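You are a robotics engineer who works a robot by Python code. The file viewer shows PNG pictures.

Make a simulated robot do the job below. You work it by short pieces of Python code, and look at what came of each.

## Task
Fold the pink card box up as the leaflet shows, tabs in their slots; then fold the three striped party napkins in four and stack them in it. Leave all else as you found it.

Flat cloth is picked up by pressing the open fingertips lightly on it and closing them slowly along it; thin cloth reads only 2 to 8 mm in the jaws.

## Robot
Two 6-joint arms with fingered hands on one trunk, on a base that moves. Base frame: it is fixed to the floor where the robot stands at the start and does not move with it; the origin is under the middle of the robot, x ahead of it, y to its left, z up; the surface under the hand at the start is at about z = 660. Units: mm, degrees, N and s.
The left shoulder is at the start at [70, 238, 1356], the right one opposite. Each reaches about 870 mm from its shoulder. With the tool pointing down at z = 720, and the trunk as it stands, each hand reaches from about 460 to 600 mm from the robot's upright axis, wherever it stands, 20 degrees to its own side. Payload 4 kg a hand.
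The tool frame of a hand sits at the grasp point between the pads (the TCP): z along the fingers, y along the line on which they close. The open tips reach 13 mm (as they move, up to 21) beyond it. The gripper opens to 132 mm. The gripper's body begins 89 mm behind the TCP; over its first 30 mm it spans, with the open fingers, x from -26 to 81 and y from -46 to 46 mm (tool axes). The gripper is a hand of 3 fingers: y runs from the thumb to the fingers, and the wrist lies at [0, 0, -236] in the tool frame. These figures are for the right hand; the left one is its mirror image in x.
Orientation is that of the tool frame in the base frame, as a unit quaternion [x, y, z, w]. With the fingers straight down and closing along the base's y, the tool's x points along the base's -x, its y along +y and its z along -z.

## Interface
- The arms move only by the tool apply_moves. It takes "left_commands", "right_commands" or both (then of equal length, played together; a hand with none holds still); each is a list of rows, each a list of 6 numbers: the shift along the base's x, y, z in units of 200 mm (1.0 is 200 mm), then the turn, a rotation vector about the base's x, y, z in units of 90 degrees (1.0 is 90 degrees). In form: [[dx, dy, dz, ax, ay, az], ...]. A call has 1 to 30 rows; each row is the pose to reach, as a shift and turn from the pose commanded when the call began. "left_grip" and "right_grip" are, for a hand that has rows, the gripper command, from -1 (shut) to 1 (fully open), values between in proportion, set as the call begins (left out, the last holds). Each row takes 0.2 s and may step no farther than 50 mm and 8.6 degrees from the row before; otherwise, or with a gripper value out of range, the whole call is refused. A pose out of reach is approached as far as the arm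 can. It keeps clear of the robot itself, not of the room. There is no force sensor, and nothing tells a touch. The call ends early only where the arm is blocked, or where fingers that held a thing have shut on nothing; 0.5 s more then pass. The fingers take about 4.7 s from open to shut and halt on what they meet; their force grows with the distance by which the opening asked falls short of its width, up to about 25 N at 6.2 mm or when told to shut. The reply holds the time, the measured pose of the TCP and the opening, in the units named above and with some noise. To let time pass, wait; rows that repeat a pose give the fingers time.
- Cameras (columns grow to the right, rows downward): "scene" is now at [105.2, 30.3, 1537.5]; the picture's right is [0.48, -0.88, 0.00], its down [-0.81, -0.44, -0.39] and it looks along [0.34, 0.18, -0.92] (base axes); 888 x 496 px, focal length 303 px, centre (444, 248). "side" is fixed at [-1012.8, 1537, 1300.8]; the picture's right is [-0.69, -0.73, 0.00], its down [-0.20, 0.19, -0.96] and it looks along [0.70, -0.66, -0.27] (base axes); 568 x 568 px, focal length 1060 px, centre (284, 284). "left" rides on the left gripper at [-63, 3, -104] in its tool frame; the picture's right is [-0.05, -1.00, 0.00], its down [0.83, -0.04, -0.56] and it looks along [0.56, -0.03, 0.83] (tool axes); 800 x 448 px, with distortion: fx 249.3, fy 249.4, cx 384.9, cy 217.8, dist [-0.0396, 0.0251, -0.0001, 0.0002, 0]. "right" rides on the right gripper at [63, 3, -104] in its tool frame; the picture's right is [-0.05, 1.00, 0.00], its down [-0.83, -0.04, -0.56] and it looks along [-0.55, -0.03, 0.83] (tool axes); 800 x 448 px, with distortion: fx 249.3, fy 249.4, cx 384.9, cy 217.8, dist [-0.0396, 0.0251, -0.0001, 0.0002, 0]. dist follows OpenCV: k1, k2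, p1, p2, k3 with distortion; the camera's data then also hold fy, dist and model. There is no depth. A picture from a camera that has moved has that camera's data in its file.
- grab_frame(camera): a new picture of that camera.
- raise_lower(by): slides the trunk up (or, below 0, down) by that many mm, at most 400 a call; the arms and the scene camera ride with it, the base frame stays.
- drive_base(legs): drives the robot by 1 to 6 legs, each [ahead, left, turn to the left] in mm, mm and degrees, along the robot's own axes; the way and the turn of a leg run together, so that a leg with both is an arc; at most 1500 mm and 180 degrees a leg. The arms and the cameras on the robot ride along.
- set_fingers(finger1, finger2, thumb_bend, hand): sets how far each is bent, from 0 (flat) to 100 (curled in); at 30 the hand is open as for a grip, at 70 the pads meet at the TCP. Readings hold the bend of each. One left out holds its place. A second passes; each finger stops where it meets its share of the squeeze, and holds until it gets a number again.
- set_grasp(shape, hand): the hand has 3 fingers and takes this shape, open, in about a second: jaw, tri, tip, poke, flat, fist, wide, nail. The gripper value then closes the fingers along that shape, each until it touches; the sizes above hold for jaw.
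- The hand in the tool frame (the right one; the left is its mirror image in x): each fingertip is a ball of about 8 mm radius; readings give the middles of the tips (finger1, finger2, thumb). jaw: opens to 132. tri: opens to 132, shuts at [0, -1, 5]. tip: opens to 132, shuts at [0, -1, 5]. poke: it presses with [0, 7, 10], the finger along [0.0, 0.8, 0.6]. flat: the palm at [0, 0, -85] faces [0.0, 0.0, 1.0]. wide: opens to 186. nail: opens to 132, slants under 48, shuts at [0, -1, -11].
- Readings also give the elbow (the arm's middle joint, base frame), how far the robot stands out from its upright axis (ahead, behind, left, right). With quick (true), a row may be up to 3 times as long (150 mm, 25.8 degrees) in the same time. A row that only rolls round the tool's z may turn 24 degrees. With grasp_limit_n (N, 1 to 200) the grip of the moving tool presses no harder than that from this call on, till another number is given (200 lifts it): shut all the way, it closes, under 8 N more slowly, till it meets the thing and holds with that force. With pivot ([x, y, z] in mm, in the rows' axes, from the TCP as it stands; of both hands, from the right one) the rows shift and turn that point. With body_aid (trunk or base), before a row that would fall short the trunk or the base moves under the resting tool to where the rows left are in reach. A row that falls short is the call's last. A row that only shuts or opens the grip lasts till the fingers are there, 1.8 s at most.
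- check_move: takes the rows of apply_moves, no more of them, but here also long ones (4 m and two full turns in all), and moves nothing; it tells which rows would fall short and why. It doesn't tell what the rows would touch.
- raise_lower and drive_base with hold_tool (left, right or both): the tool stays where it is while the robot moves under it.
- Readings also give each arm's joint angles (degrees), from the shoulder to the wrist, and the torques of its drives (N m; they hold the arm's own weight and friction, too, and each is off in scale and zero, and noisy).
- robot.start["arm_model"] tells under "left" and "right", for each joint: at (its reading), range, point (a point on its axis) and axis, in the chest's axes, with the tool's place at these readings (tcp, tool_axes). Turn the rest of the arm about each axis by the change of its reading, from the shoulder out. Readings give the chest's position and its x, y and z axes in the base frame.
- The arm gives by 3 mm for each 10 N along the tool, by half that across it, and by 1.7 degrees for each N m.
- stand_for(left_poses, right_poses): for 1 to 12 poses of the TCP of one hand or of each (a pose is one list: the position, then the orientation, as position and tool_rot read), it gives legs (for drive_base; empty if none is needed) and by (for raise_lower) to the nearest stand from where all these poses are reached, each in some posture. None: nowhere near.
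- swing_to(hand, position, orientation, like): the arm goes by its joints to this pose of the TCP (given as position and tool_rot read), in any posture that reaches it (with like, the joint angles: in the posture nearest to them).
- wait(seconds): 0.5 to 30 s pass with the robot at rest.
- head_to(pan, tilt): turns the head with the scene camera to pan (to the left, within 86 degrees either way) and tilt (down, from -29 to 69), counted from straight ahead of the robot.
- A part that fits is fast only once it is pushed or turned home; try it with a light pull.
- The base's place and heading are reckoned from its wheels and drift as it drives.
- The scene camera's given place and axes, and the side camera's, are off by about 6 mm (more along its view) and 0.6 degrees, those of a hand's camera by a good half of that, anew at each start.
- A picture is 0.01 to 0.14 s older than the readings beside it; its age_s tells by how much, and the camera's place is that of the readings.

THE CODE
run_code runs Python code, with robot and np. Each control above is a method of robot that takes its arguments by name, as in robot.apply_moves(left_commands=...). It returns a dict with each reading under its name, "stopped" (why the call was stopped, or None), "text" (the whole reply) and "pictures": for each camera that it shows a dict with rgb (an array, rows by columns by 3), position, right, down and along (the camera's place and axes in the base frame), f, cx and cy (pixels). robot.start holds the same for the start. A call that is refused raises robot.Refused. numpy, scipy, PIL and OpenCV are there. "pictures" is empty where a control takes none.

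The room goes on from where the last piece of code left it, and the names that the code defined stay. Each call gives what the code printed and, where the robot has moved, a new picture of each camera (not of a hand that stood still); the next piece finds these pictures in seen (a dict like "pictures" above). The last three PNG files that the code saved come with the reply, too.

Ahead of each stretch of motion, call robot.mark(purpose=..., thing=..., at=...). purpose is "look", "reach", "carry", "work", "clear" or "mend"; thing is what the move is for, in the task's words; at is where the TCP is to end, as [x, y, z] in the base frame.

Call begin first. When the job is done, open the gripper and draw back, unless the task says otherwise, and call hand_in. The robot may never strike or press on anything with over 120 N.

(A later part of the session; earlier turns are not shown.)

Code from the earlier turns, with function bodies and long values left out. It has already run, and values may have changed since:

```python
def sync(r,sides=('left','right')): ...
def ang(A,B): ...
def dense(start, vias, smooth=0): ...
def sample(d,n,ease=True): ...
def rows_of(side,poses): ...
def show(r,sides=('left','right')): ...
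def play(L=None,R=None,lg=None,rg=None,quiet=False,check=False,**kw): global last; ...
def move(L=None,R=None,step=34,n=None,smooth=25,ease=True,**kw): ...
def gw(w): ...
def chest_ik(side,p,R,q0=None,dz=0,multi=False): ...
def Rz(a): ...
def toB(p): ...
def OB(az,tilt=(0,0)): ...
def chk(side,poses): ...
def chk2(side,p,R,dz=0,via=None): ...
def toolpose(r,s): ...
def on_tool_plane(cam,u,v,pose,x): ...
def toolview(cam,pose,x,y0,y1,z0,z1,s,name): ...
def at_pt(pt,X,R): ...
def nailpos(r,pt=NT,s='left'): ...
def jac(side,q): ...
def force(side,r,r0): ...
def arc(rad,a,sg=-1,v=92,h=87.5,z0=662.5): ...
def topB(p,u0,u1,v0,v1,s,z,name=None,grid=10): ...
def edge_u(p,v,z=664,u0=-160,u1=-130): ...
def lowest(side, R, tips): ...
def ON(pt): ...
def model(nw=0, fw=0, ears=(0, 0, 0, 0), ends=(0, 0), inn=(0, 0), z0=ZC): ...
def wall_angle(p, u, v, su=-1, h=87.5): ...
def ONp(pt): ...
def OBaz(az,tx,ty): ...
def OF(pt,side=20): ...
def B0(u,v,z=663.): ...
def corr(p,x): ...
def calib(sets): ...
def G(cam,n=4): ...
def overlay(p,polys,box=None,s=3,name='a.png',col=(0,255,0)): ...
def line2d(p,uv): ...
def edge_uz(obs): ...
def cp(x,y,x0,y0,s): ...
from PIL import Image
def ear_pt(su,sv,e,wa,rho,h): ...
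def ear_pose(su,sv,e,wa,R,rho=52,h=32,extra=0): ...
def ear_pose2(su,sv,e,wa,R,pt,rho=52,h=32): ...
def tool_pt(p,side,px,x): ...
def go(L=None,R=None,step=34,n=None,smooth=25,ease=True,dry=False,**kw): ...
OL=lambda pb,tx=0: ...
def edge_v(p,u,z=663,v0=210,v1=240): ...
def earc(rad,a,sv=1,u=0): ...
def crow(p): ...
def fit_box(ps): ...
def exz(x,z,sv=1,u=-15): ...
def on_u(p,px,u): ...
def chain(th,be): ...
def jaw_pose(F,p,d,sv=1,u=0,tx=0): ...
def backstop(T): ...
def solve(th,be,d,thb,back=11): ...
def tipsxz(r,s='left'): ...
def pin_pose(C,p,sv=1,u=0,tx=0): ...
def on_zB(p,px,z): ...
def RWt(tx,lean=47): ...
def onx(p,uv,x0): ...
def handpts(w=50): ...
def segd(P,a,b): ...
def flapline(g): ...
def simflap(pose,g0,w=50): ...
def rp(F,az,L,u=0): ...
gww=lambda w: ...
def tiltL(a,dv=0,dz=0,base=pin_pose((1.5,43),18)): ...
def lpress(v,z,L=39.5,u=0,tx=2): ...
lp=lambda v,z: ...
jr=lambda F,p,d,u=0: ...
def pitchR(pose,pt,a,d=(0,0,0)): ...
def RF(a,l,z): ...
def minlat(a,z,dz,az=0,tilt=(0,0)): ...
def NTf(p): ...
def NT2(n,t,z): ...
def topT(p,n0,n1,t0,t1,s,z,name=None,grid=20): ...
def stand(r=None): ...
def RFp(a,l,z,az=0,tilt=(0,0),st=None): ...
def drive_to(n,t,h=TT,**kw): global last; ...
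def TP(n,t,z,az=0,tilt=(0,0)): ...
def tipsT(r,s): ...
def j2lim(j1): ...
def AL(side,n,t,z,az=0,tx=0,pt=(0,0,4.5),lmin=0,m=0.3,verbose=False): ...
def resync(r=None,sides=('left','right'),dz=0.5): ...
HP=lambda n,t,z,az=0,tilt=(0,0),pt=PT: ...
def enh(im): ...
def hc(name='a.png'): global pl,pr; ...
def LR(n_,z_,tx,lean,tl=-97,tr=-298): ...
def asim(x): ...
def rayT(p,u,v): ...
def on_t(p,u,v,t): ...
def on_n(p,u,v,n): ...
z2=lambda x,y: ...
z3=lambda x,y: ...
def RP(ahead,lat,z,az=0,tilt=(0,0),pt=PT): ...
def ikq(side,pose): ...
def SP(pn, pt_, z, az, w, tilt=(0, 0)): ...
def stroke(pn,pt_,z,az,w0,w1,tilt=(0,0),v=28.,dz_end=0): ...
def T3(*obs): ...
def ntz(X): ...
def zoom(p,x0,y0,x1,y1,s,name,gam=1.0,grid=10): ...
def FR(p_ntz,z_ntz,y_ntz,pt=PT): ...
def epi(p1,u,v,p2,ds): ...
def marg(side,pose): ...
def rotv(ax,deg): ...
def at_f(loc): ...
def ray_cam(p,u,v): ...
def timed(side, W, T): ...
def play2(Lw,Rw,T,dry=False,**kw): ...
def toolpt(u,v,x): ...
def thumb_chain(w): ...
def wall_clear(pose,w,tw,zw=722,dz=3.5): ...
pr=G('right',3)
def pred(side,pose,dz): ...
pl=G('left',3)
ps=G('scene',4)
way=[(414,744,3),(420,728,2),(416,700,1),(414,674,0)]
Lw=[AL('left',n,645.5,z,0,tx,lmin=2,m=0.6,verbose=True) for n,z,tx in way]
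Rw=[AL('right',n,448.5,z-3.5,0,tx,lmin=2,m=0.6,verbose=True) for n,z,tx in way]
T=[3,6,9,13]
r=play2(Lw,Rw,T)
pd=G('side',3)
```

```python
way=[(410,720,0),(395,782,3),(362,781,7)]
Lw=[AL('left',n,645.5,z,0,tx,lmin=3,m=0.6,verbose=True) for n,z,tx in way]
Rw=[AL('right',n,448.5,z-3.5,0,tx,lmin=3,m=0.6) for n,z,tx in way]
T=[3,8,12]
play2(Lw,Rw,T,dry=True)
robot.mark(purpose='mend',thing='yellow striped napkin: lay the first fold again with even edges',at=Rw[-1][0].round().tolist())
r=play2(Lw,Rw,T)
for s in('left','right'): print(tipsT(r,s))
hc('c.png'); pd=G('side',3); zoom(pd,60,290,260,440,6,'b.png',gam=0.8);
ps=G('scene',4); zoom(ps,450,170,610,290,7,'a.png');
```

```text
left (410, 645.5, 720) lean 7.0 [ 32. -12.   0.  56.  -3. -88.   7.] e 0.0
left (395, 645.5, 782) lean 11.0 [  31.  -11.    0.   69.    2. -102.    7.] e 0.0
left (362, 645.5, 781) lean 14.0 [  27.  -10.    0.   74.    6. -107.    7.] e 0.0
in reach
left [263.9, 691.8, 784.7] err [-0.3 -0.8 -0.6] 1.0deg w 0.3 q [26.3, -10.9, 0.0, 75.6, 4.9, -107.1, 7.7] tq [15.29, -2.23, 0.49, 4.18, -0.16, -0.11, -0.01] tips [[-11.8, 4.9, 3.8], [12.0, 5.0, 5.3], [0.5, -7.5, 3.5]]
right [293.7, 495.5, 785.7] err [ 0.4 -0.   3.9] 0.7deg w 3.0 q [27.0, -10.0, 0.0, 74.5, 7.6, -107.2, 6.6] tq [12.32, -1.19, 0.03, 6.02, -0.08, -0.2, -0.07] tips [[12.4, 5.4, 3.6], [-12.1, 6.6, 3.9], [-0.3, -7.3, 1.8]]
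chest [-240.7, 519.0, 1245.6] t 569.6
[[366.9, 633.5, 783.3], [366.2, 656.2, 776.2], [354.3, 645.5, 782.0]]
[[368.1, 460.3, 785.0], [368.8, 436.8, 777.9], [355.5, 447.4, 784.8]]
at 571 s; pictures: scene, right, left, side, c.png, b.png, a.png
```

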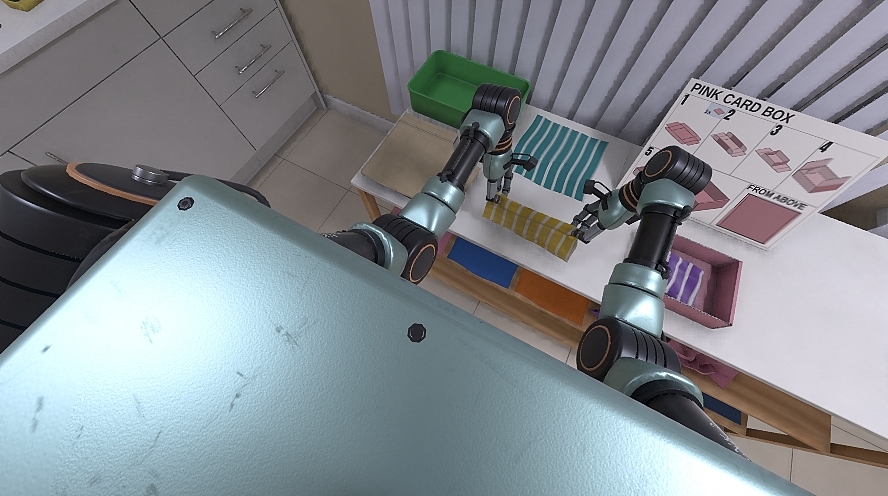

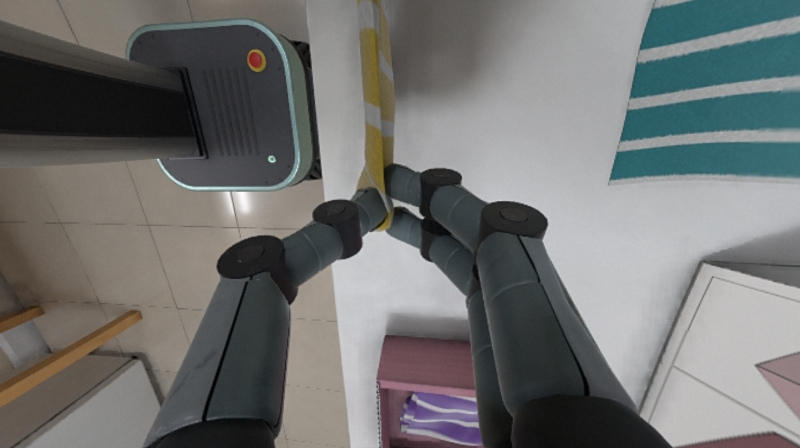

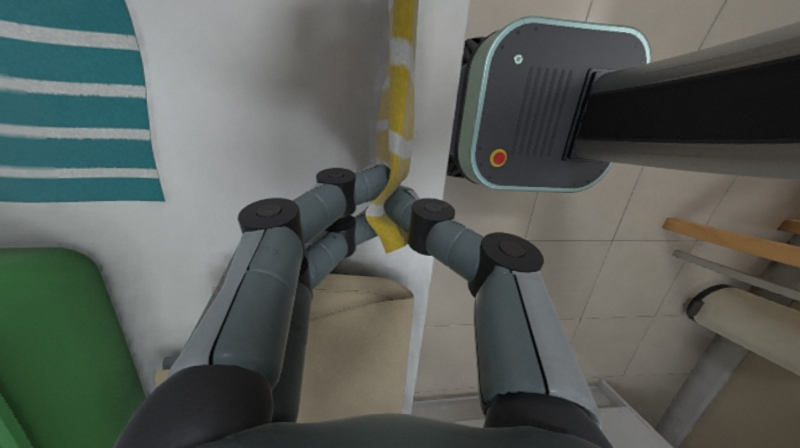

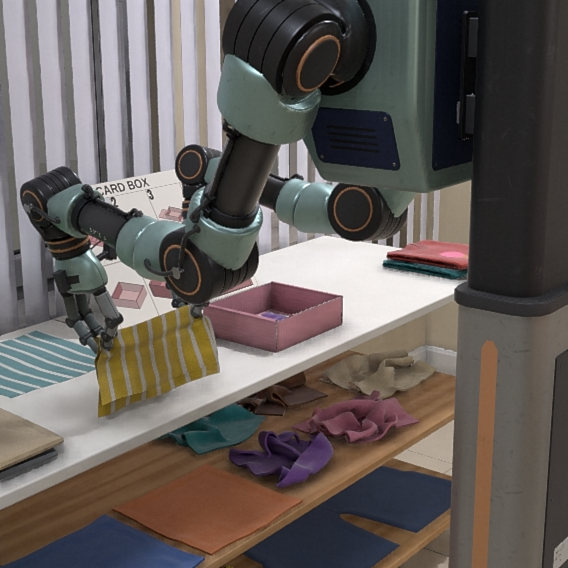

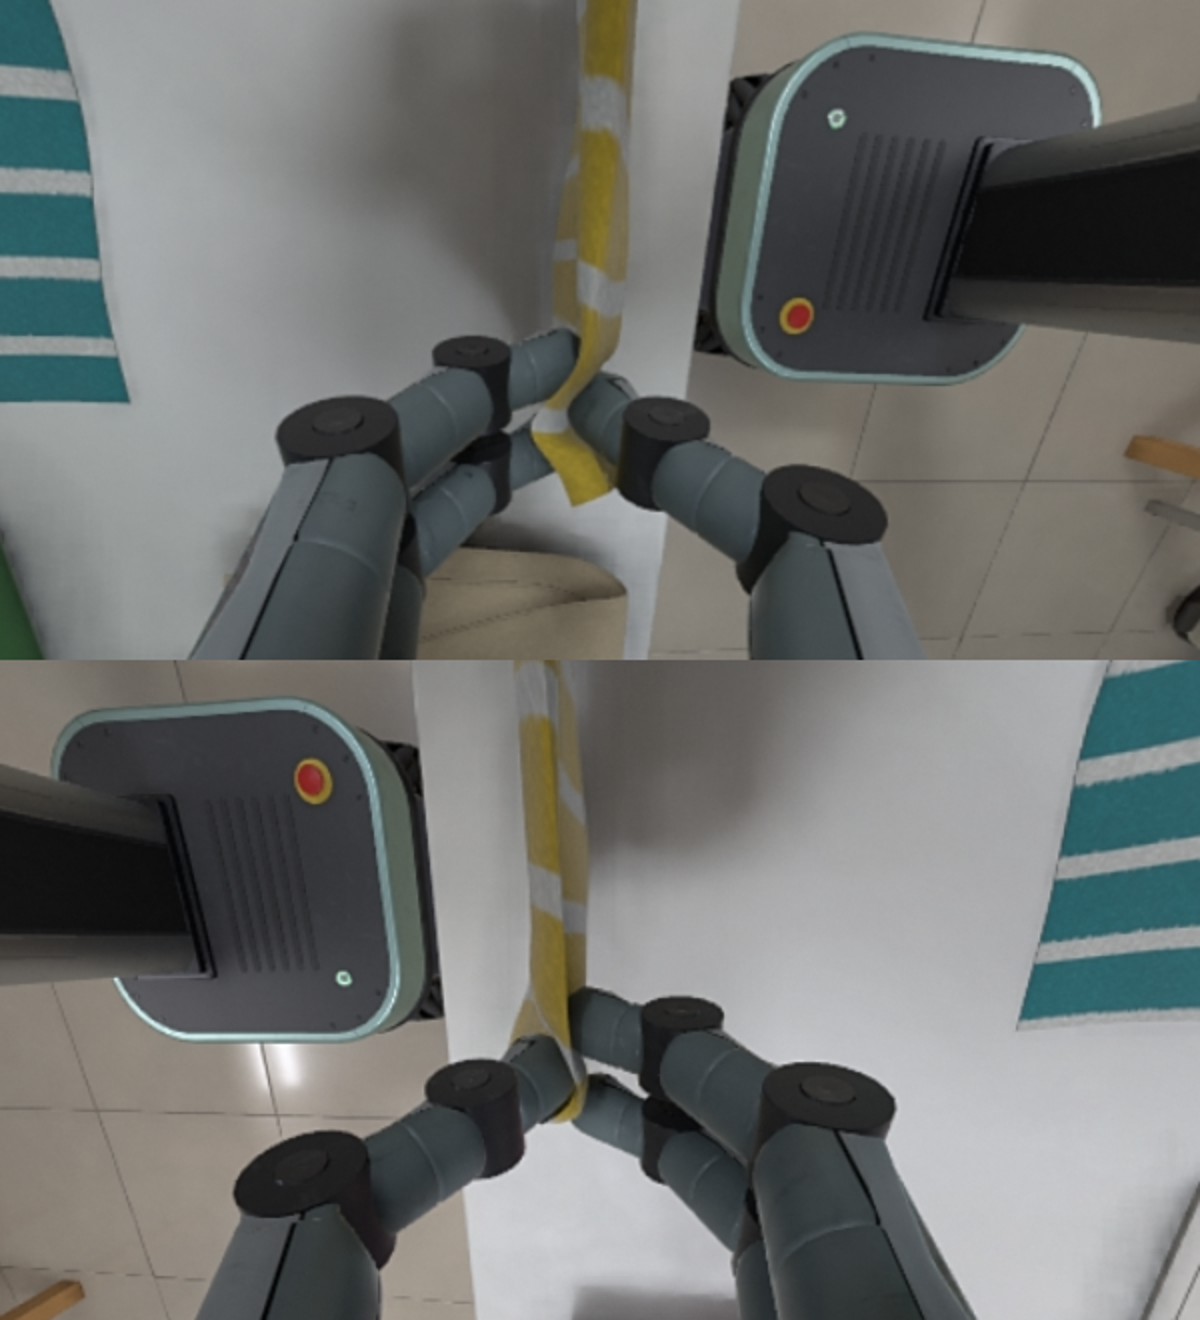

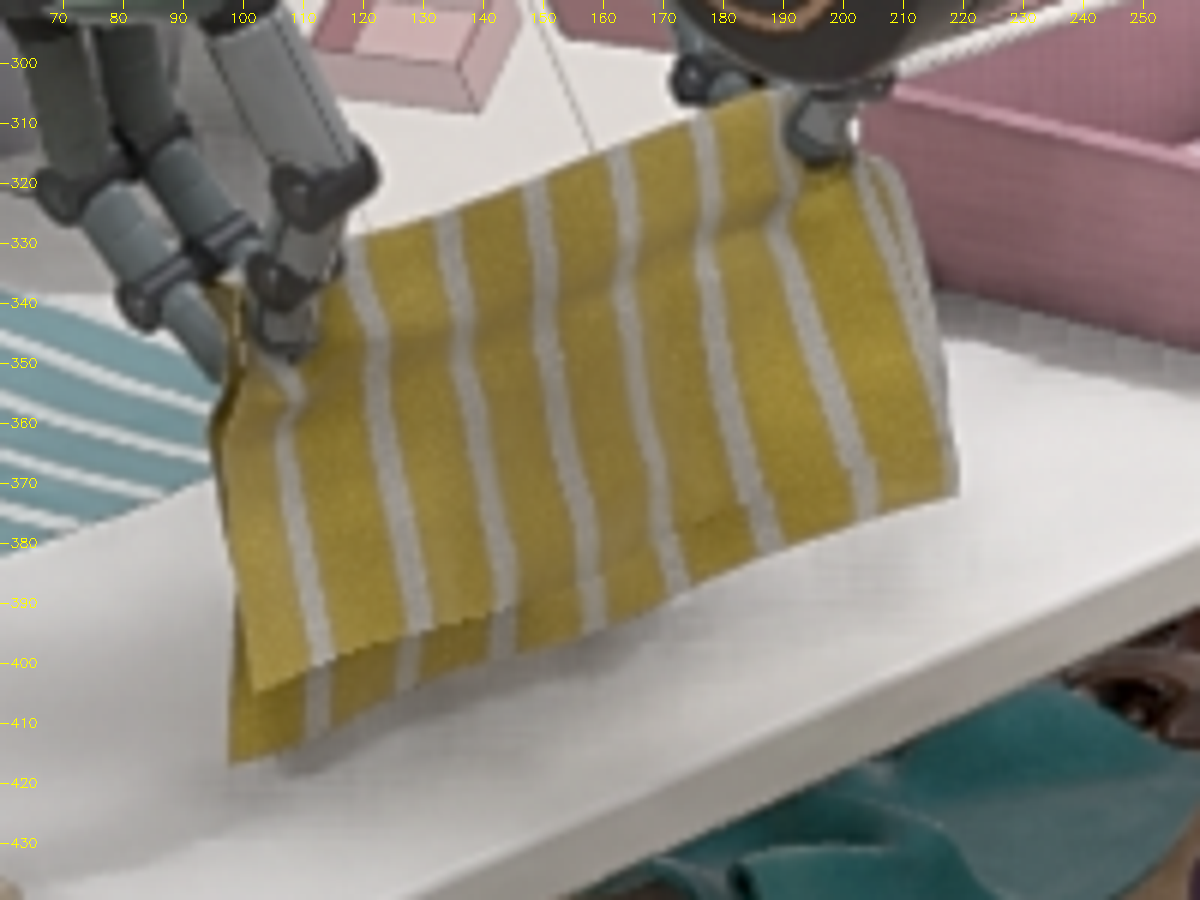

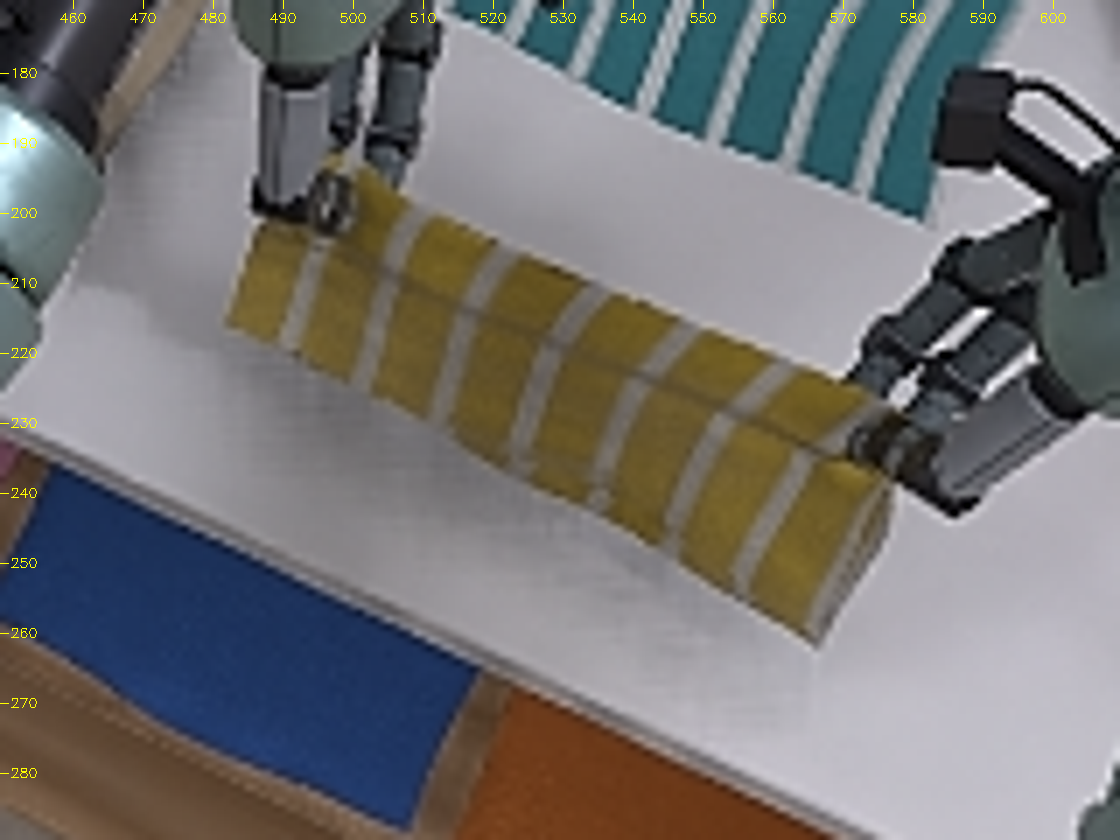

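```python
way=[(365,773,7),(377,762,6),(376,748,6)]
Lw=[AL('left',n,645.5,z,0,tx,lmin=3,m=0.6,verbose=True) for n,z,tx in way]
Rw=[AL('right',n,448.5,z-3.5,0,tx,lmin=3,m=0.6) for n,z,tx in way]
T=[2,4,6]
r=play2(Lw,Rw,T)
for s in('left','right'): print(tipsT(r,s))
hc('c.png'); pd=G('side',3); zoom(pd,60,310,260,440,6,'b.png',gam=0.8);
ps=G('scene',4); zoom(ps,450,170,610,290,7,'a.png');
```

```text
left (365, 645.5, 773) lean 14.0 [  28.  -10.    0.   72.    6. -106.    7.] e 0.0
left (377, 645.5, 762) lean 12.0 [  29.  -11.    0.   68.    3. -102.    6.] e 0.0
left (376, 645.5, 748) lean 11.0 [  29.  -11.    0.   65.    2. -100.    6.] e 0.0
left [277.8, 693.0, 751.8] err [-0.2 -1.4 -0.6] 1.0deg w 0.3 q [28.2, -11.4, 0.0, 66.9, 1.7, -99.7, 7.2] tq [16.69, -1.39, 0.54, 3.8, -0.08, -0.08, -0.04] tips [[-11.8, 4.9, 3.8], [12.0, 5.0, 5.3], [0.5, -7.5, 3.5]]
right [307.0, 496.8, 752.6] err [-0.  -1.   3.7] 1.1deg w 3.0 q [29.3, -10.2, 0.0, 65.3, 4.6, -100.1, 5.9] tq [11.91, -1.64, 0.01, 6.3, -0.1, -0.07, -0.04] tips [[12.4, 5.4, 3.6], [-12.1, 6.6, 3.9], [-0.3, -7.3, 1.8]]
chest [-240.7, 518.9, 1245.6] t 572.6
[[380.9, 632.7, 749.9], [380.3, 655.8, 743.8], [368.3, 644.8, 749.0]]
[[381.4, 459.6, 751.3], [382.2, 435.8, 745.4], [368.8, 446.7, 751.6]]
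at 573 s; pictures: scene, right, left, side, c.png, b.png, a.png
```

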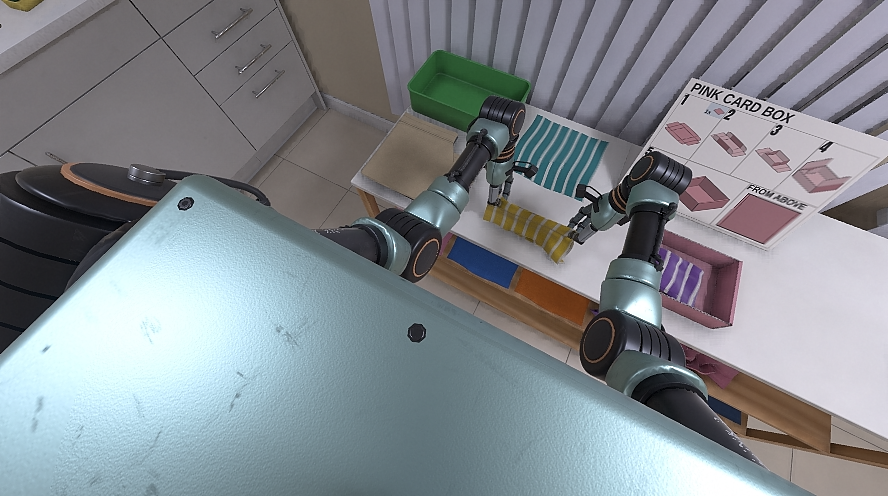

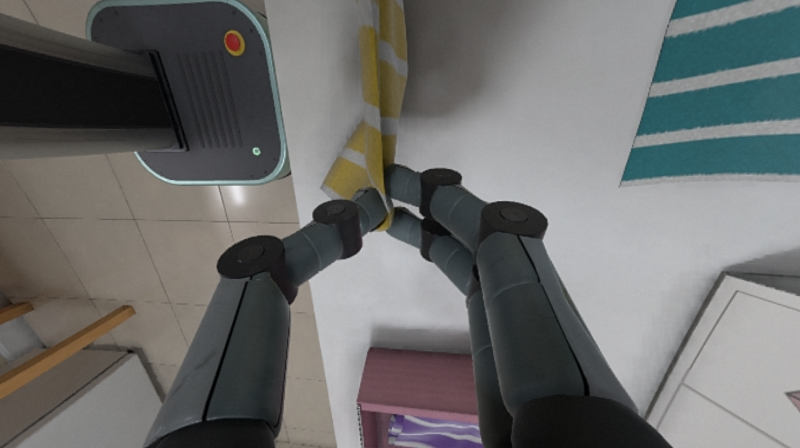

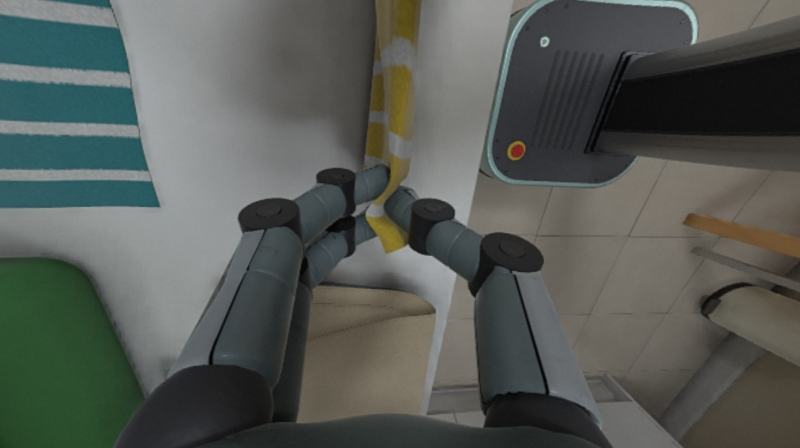

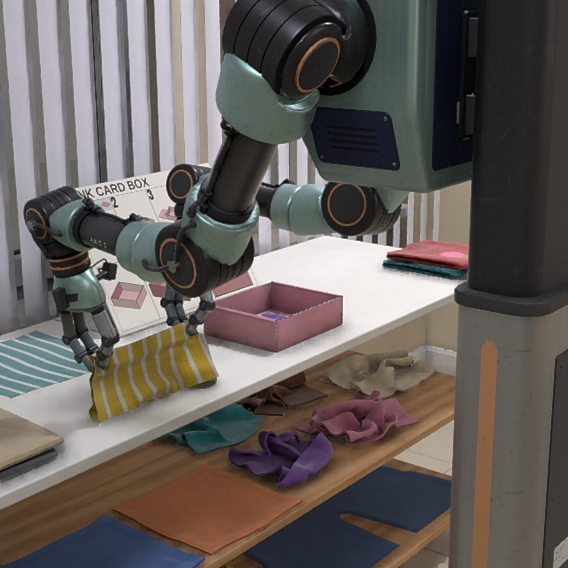

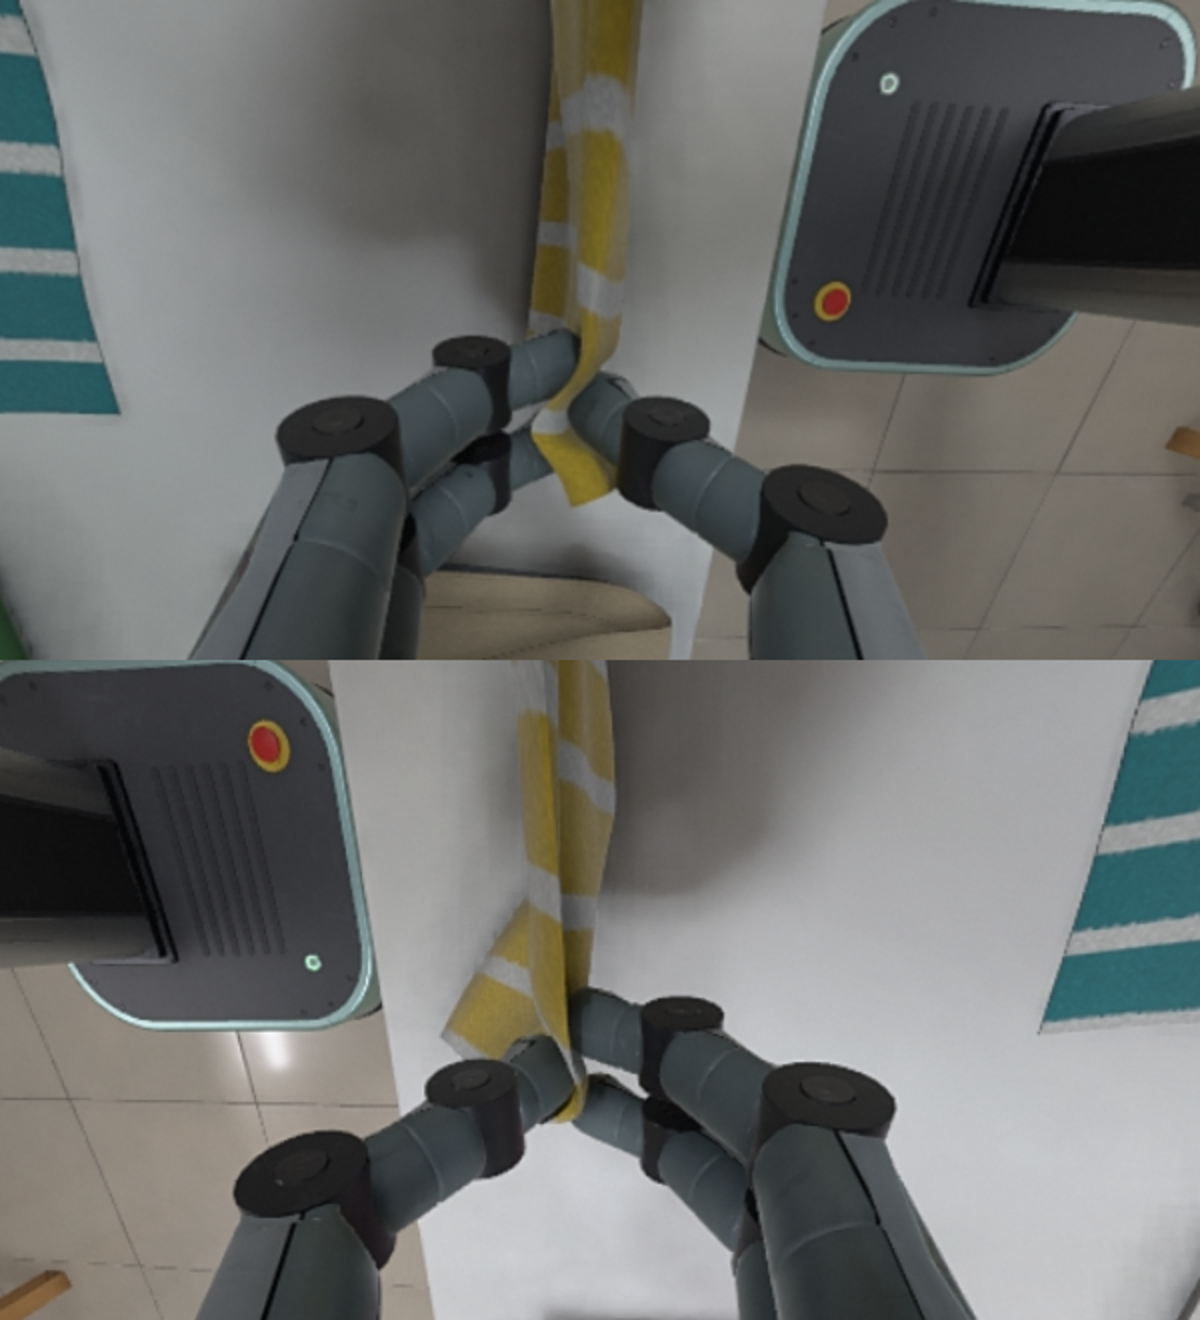

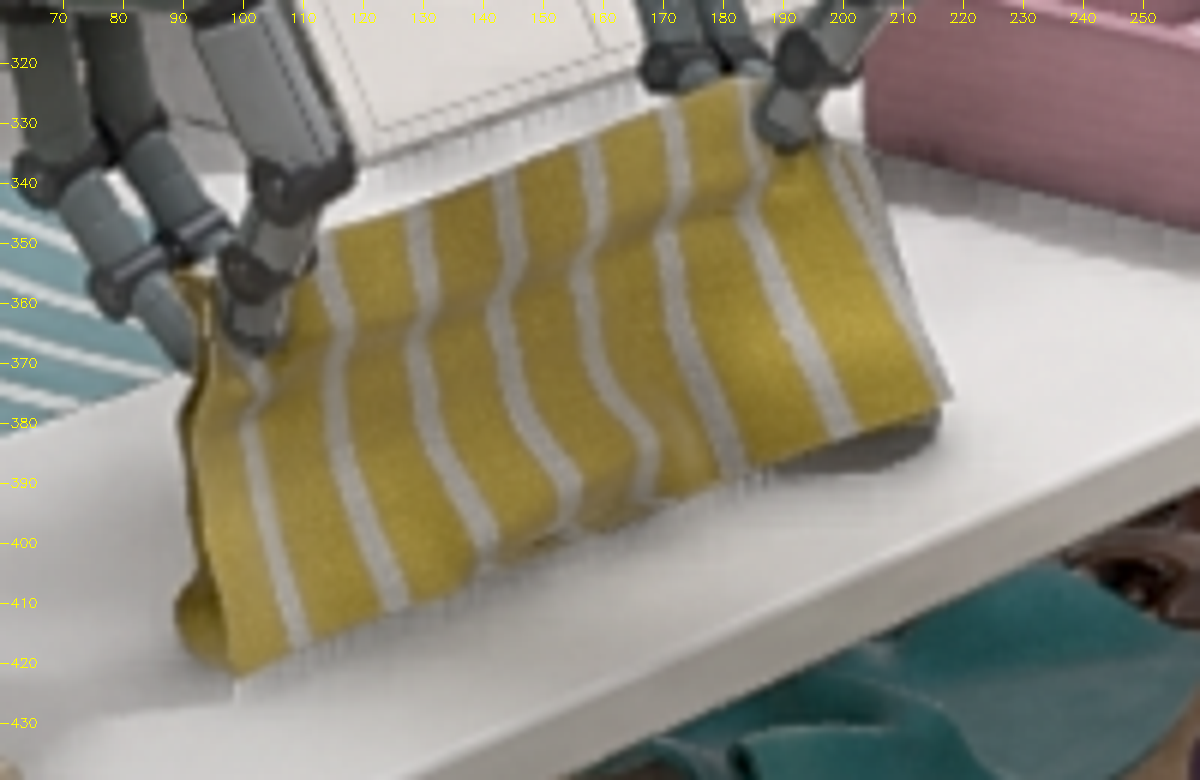

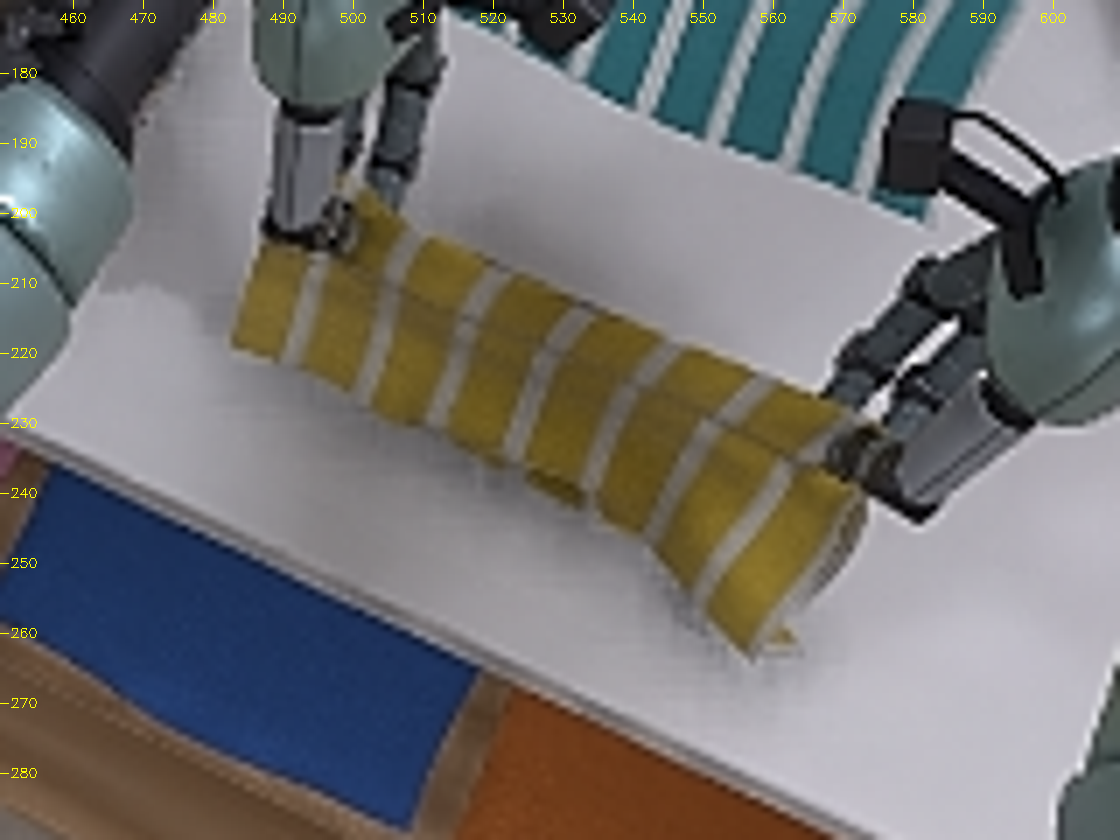

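```python
way=[(397,730,4),(420,704,2),(438,680,-1)]
Lw=[AL('left',n,645.5,z,0,tx,lmin=3,m=0.6,verbose=True) for n,z,tx in way]
Rw=[AL('right',n-d,448.5,z-3.5,0,tx,lmin=3,m=0.6) for (n,z,tx),d in zip(way,(1,4,7))]
T=[3,6,9]
r=play2(Lw,Rw,T)
for s in('left','right'): print(tipsT(r,s))
hc('c.png'); pd=G('side',3); zoom(pd,0,320,260,460,5,'b.png',gam=0.8);
Image.fromarray(np.hstack([topT(pl,280,500,550,700,4,662,None,10),topT(pr,280,500,400,550,4,662,None,10)])).save('a.png')
```

```text
left (397, 645.5, 730) lean 7.0 [ 33. -12.   0.  57.  -3. -93.   7.] e 0.0
left (420, 645.5, 704) lean 3.0 [ 39. -12.   0.  42.  -6. -83.   9.] e 0.0
left (438, 645.5, 680) lean 3.0 [ 45. -12.   0.  27.  -6. -71.  10.] e 0.0
left [339.5, 702.0, 683.6] err [ 0.6 -0.8 -0.9] 1.1deg w 0.3 q [42.9, -12.0, 0.0, 30.4, -6.6, -71.8, 11.2] tq [18.25, -3.05, 0.52, 3.86, -0.07, -0.04, -0.04] tips [[-11.8, 4.9, 3.8], [12.0, 5.0, 5.3], [0.5, -7.5, 3.5]]
right [360.7, 505.8, 685.1] err [-0.1 -0.6  4.1] 1.1deg w 3.0 q [40.7, -11.8, 0.0, 34.6, -5.2, -74.4, 8.5] tq [13.27, -2.3, -0.04, 5.99, -0.09, -0.06, -0.04] tips [[12.4, 5.4, 3.6], [-12.1, 6.6, 3.9], [-0.3, -7.3, 1.8]]
chest [-240.5, 519.0, 1245.6] t 575.3
[[443.6, 633.0, 680.5], [443.4, 656.7, 677.8], [431.0, 645.1, 679.9]]
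[[436.1, 460.3, 682.5], [437.4, 435.9, 680.5], [423.4, 447.5, 683.2]]
at 575 s; pictures: scene, right, left, side, c.png, b.png, a.png
```

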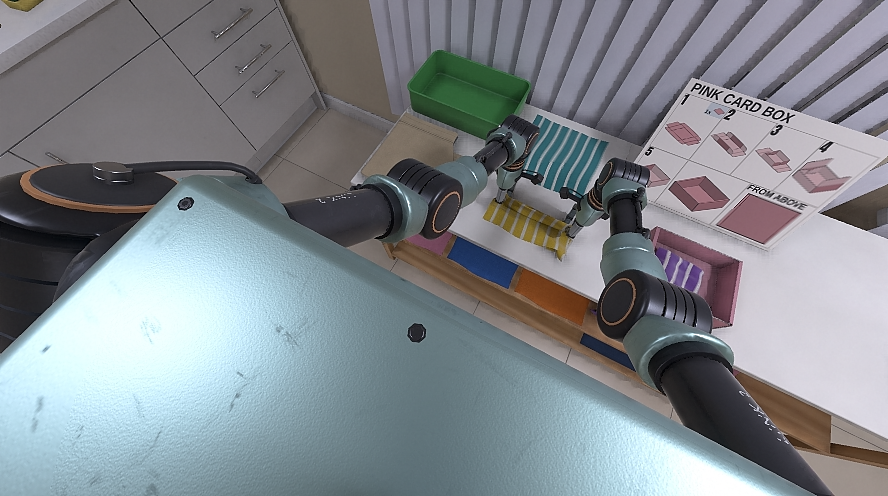

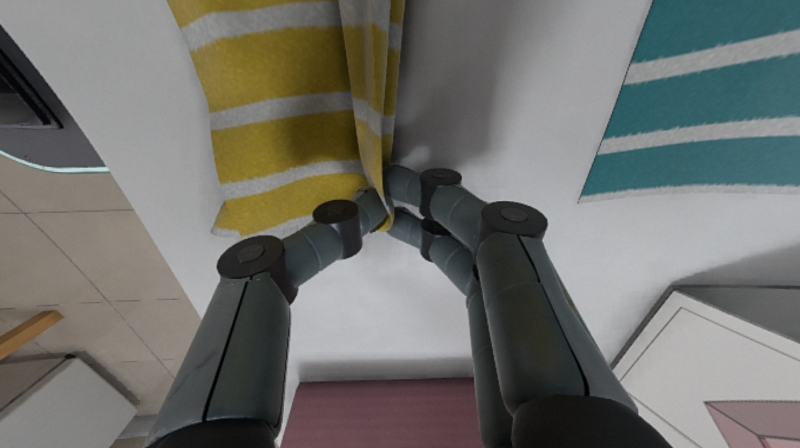

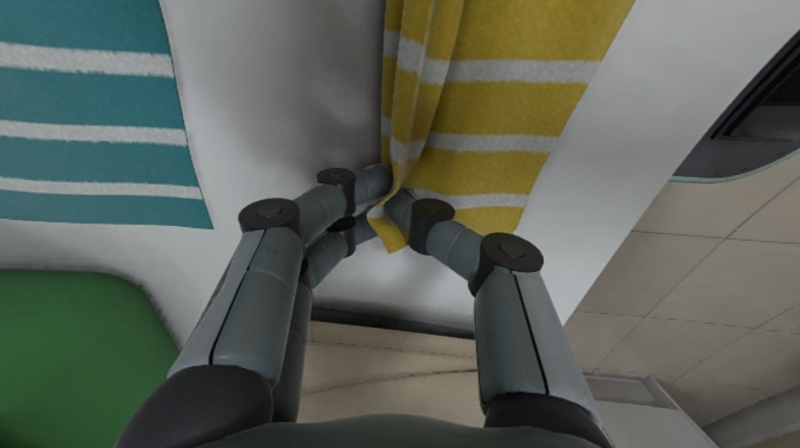

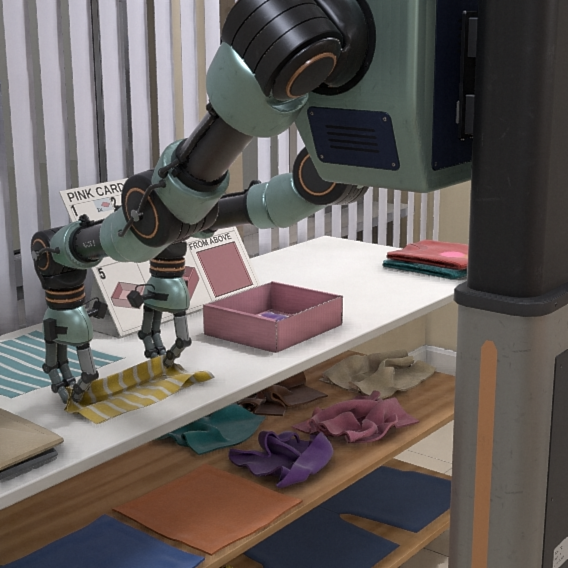

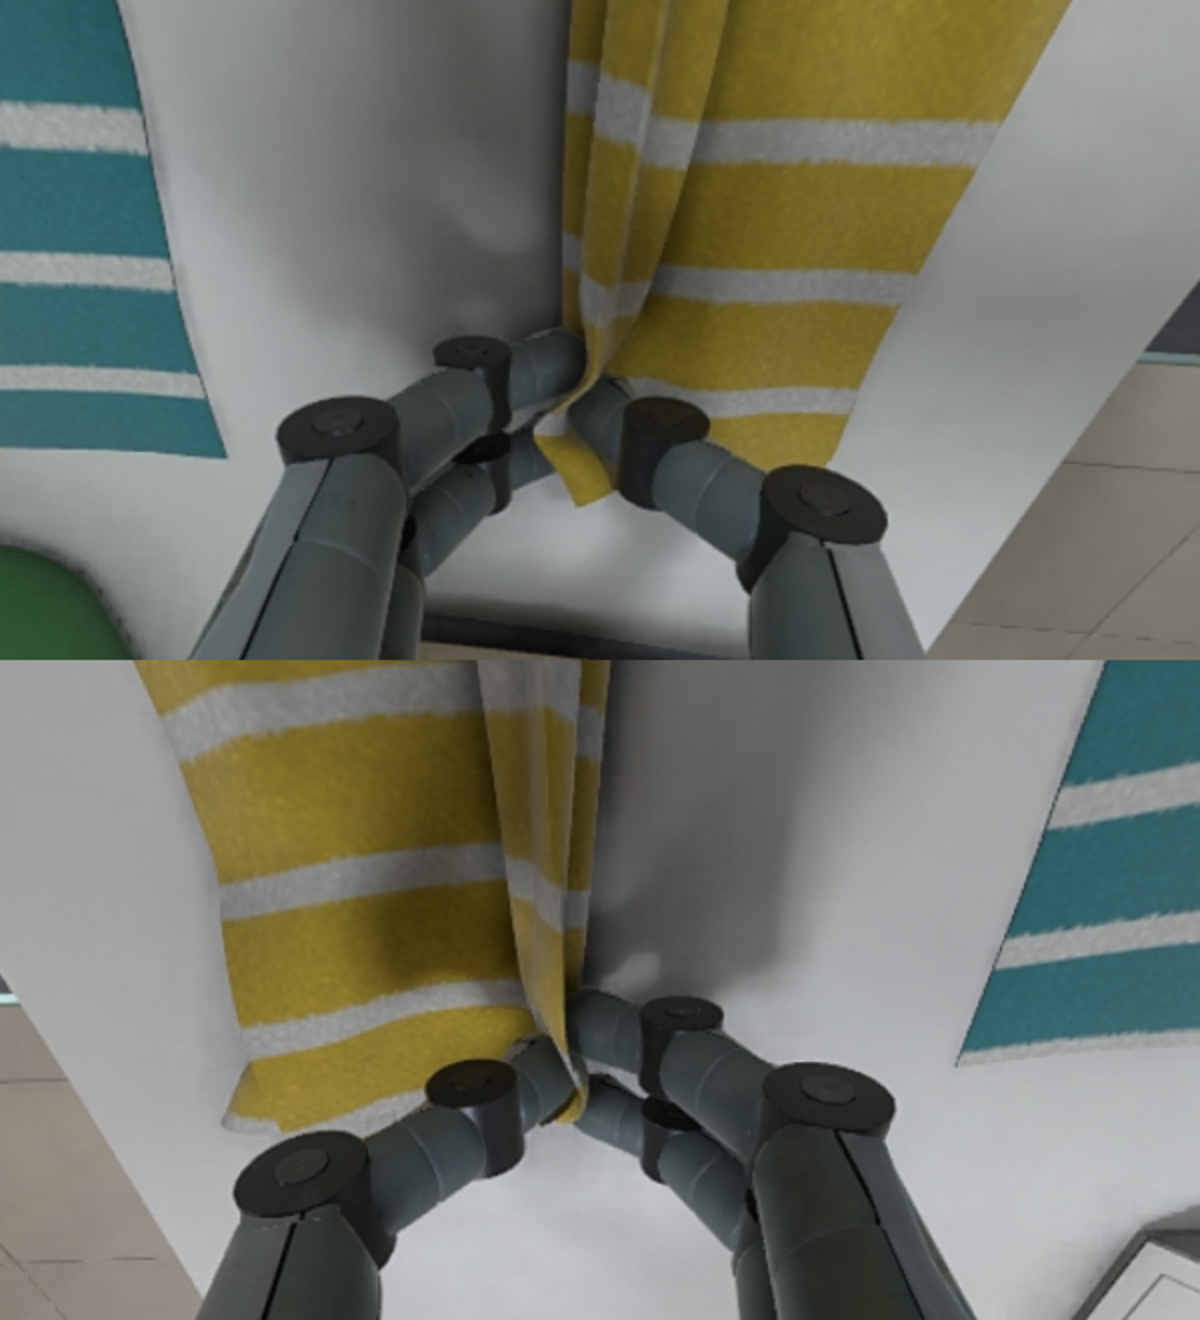

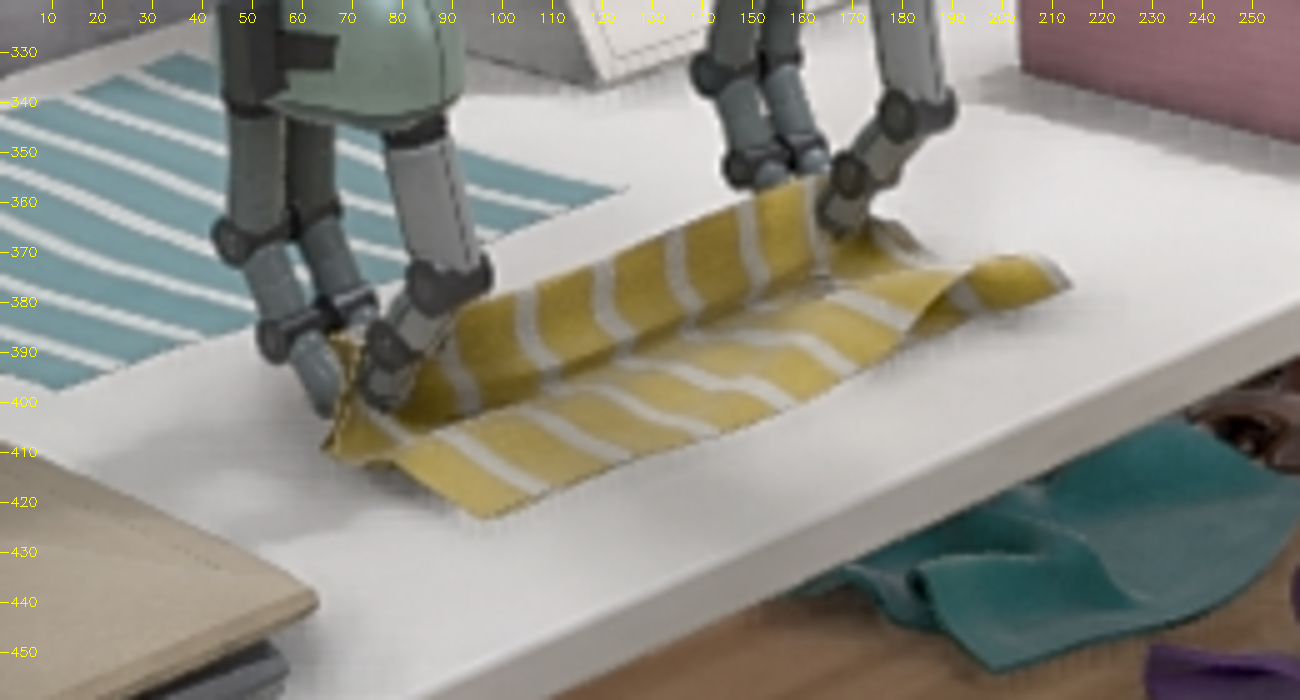

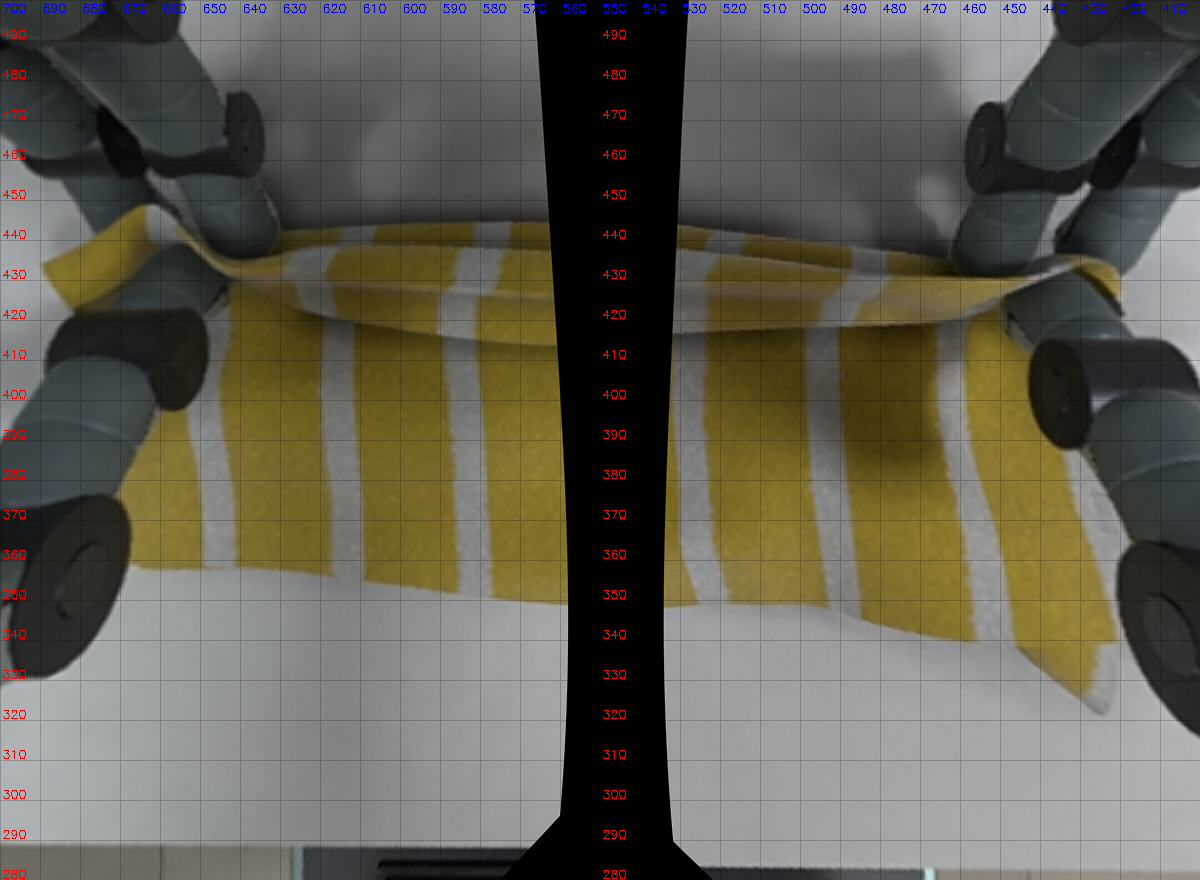

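```python
way=[(447,679,-3),(468,680,-8),(481,690,-11),(478,738,-9)]
Lw=[AL('left',n,645.5,z,0,tx,lmin=3,m=0.6,verbose=True) for n,z,tx in way]
Rw=[AL('right',n,448.5,z-3.5,0,tx,lmin=3,m=0.6) for n,z,tx in way]
T=[3,8,10,13]
play2(Lw,Rw,T,dry=True)
robot.mark(purpose='clear',thing='yellow striped napkin',at=Rw[-1][0].round().tolist())
r=play2(Lw,Rw,T,lg=gw(62),rg=gww(66))
hc('c.png'); pd=G('side',3); zoom(pd,0,320,260,460,5,'b.png',gam=0.8);
Image.fromarray(np.hstack([topT(pl,280,520,540,700,4,663,None,10),topT(pr,280,520,400,560,4,663,None,10)])).save('a.png')
```

```text
left (447, 645.5, 679) lean 3.0 [ 45. -12.   0.  26.  -6. -68.  10.] e 0.0
left (468, 645.5, 680) lean 3.0 [ 46. -12.   0.  25.  -7. -63.  11.] e 0.0
left (481, 645.5, 690) lean 3.0 [ 44. -12.   0.  29.  -8. -63.  11.] e 0.0
left (478, 645.5, 738) lean 3.0 [ 41. -13.   0.  44.  -8. -76.   9.] e 0.0
in reach
left [377.6, 707.1, 741.7] err [-0.2 -1.4 -0.7] 1.1deg w 61.3 q [39.3, -13.0, 0.0, 46.7, -8.4, -76.6, 9.7] tq [18.81, -3.07, 0.42, 4.01, 0.09, 0.03, -0.07] tips [[-11.5, 39.3, 6.6], [11.7, 38.0, 5.8], [-0.5, -40.5, 4.4]]
right [406.7, 512.4, 743.2] err [ 0.  -0.8  4.3] 0.9deg w 65.9 q [40.2, -12.7, 0.0, 45.6, -7.3, -76.8, 7.8] tq [14.59, -3.46, -0.04, 6.12, 0.08, 0.26, -0.01] tips [[11.8, 41.1, 5.3], [-12.0, 40.7, 4.9], [-0.4, -41.7, 4.0]]
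chest [-240.8, 519.0, 1245.6] t 578.3
at 578 s; pictures: scene, right, left, side, c.png, b.png, a.png
```

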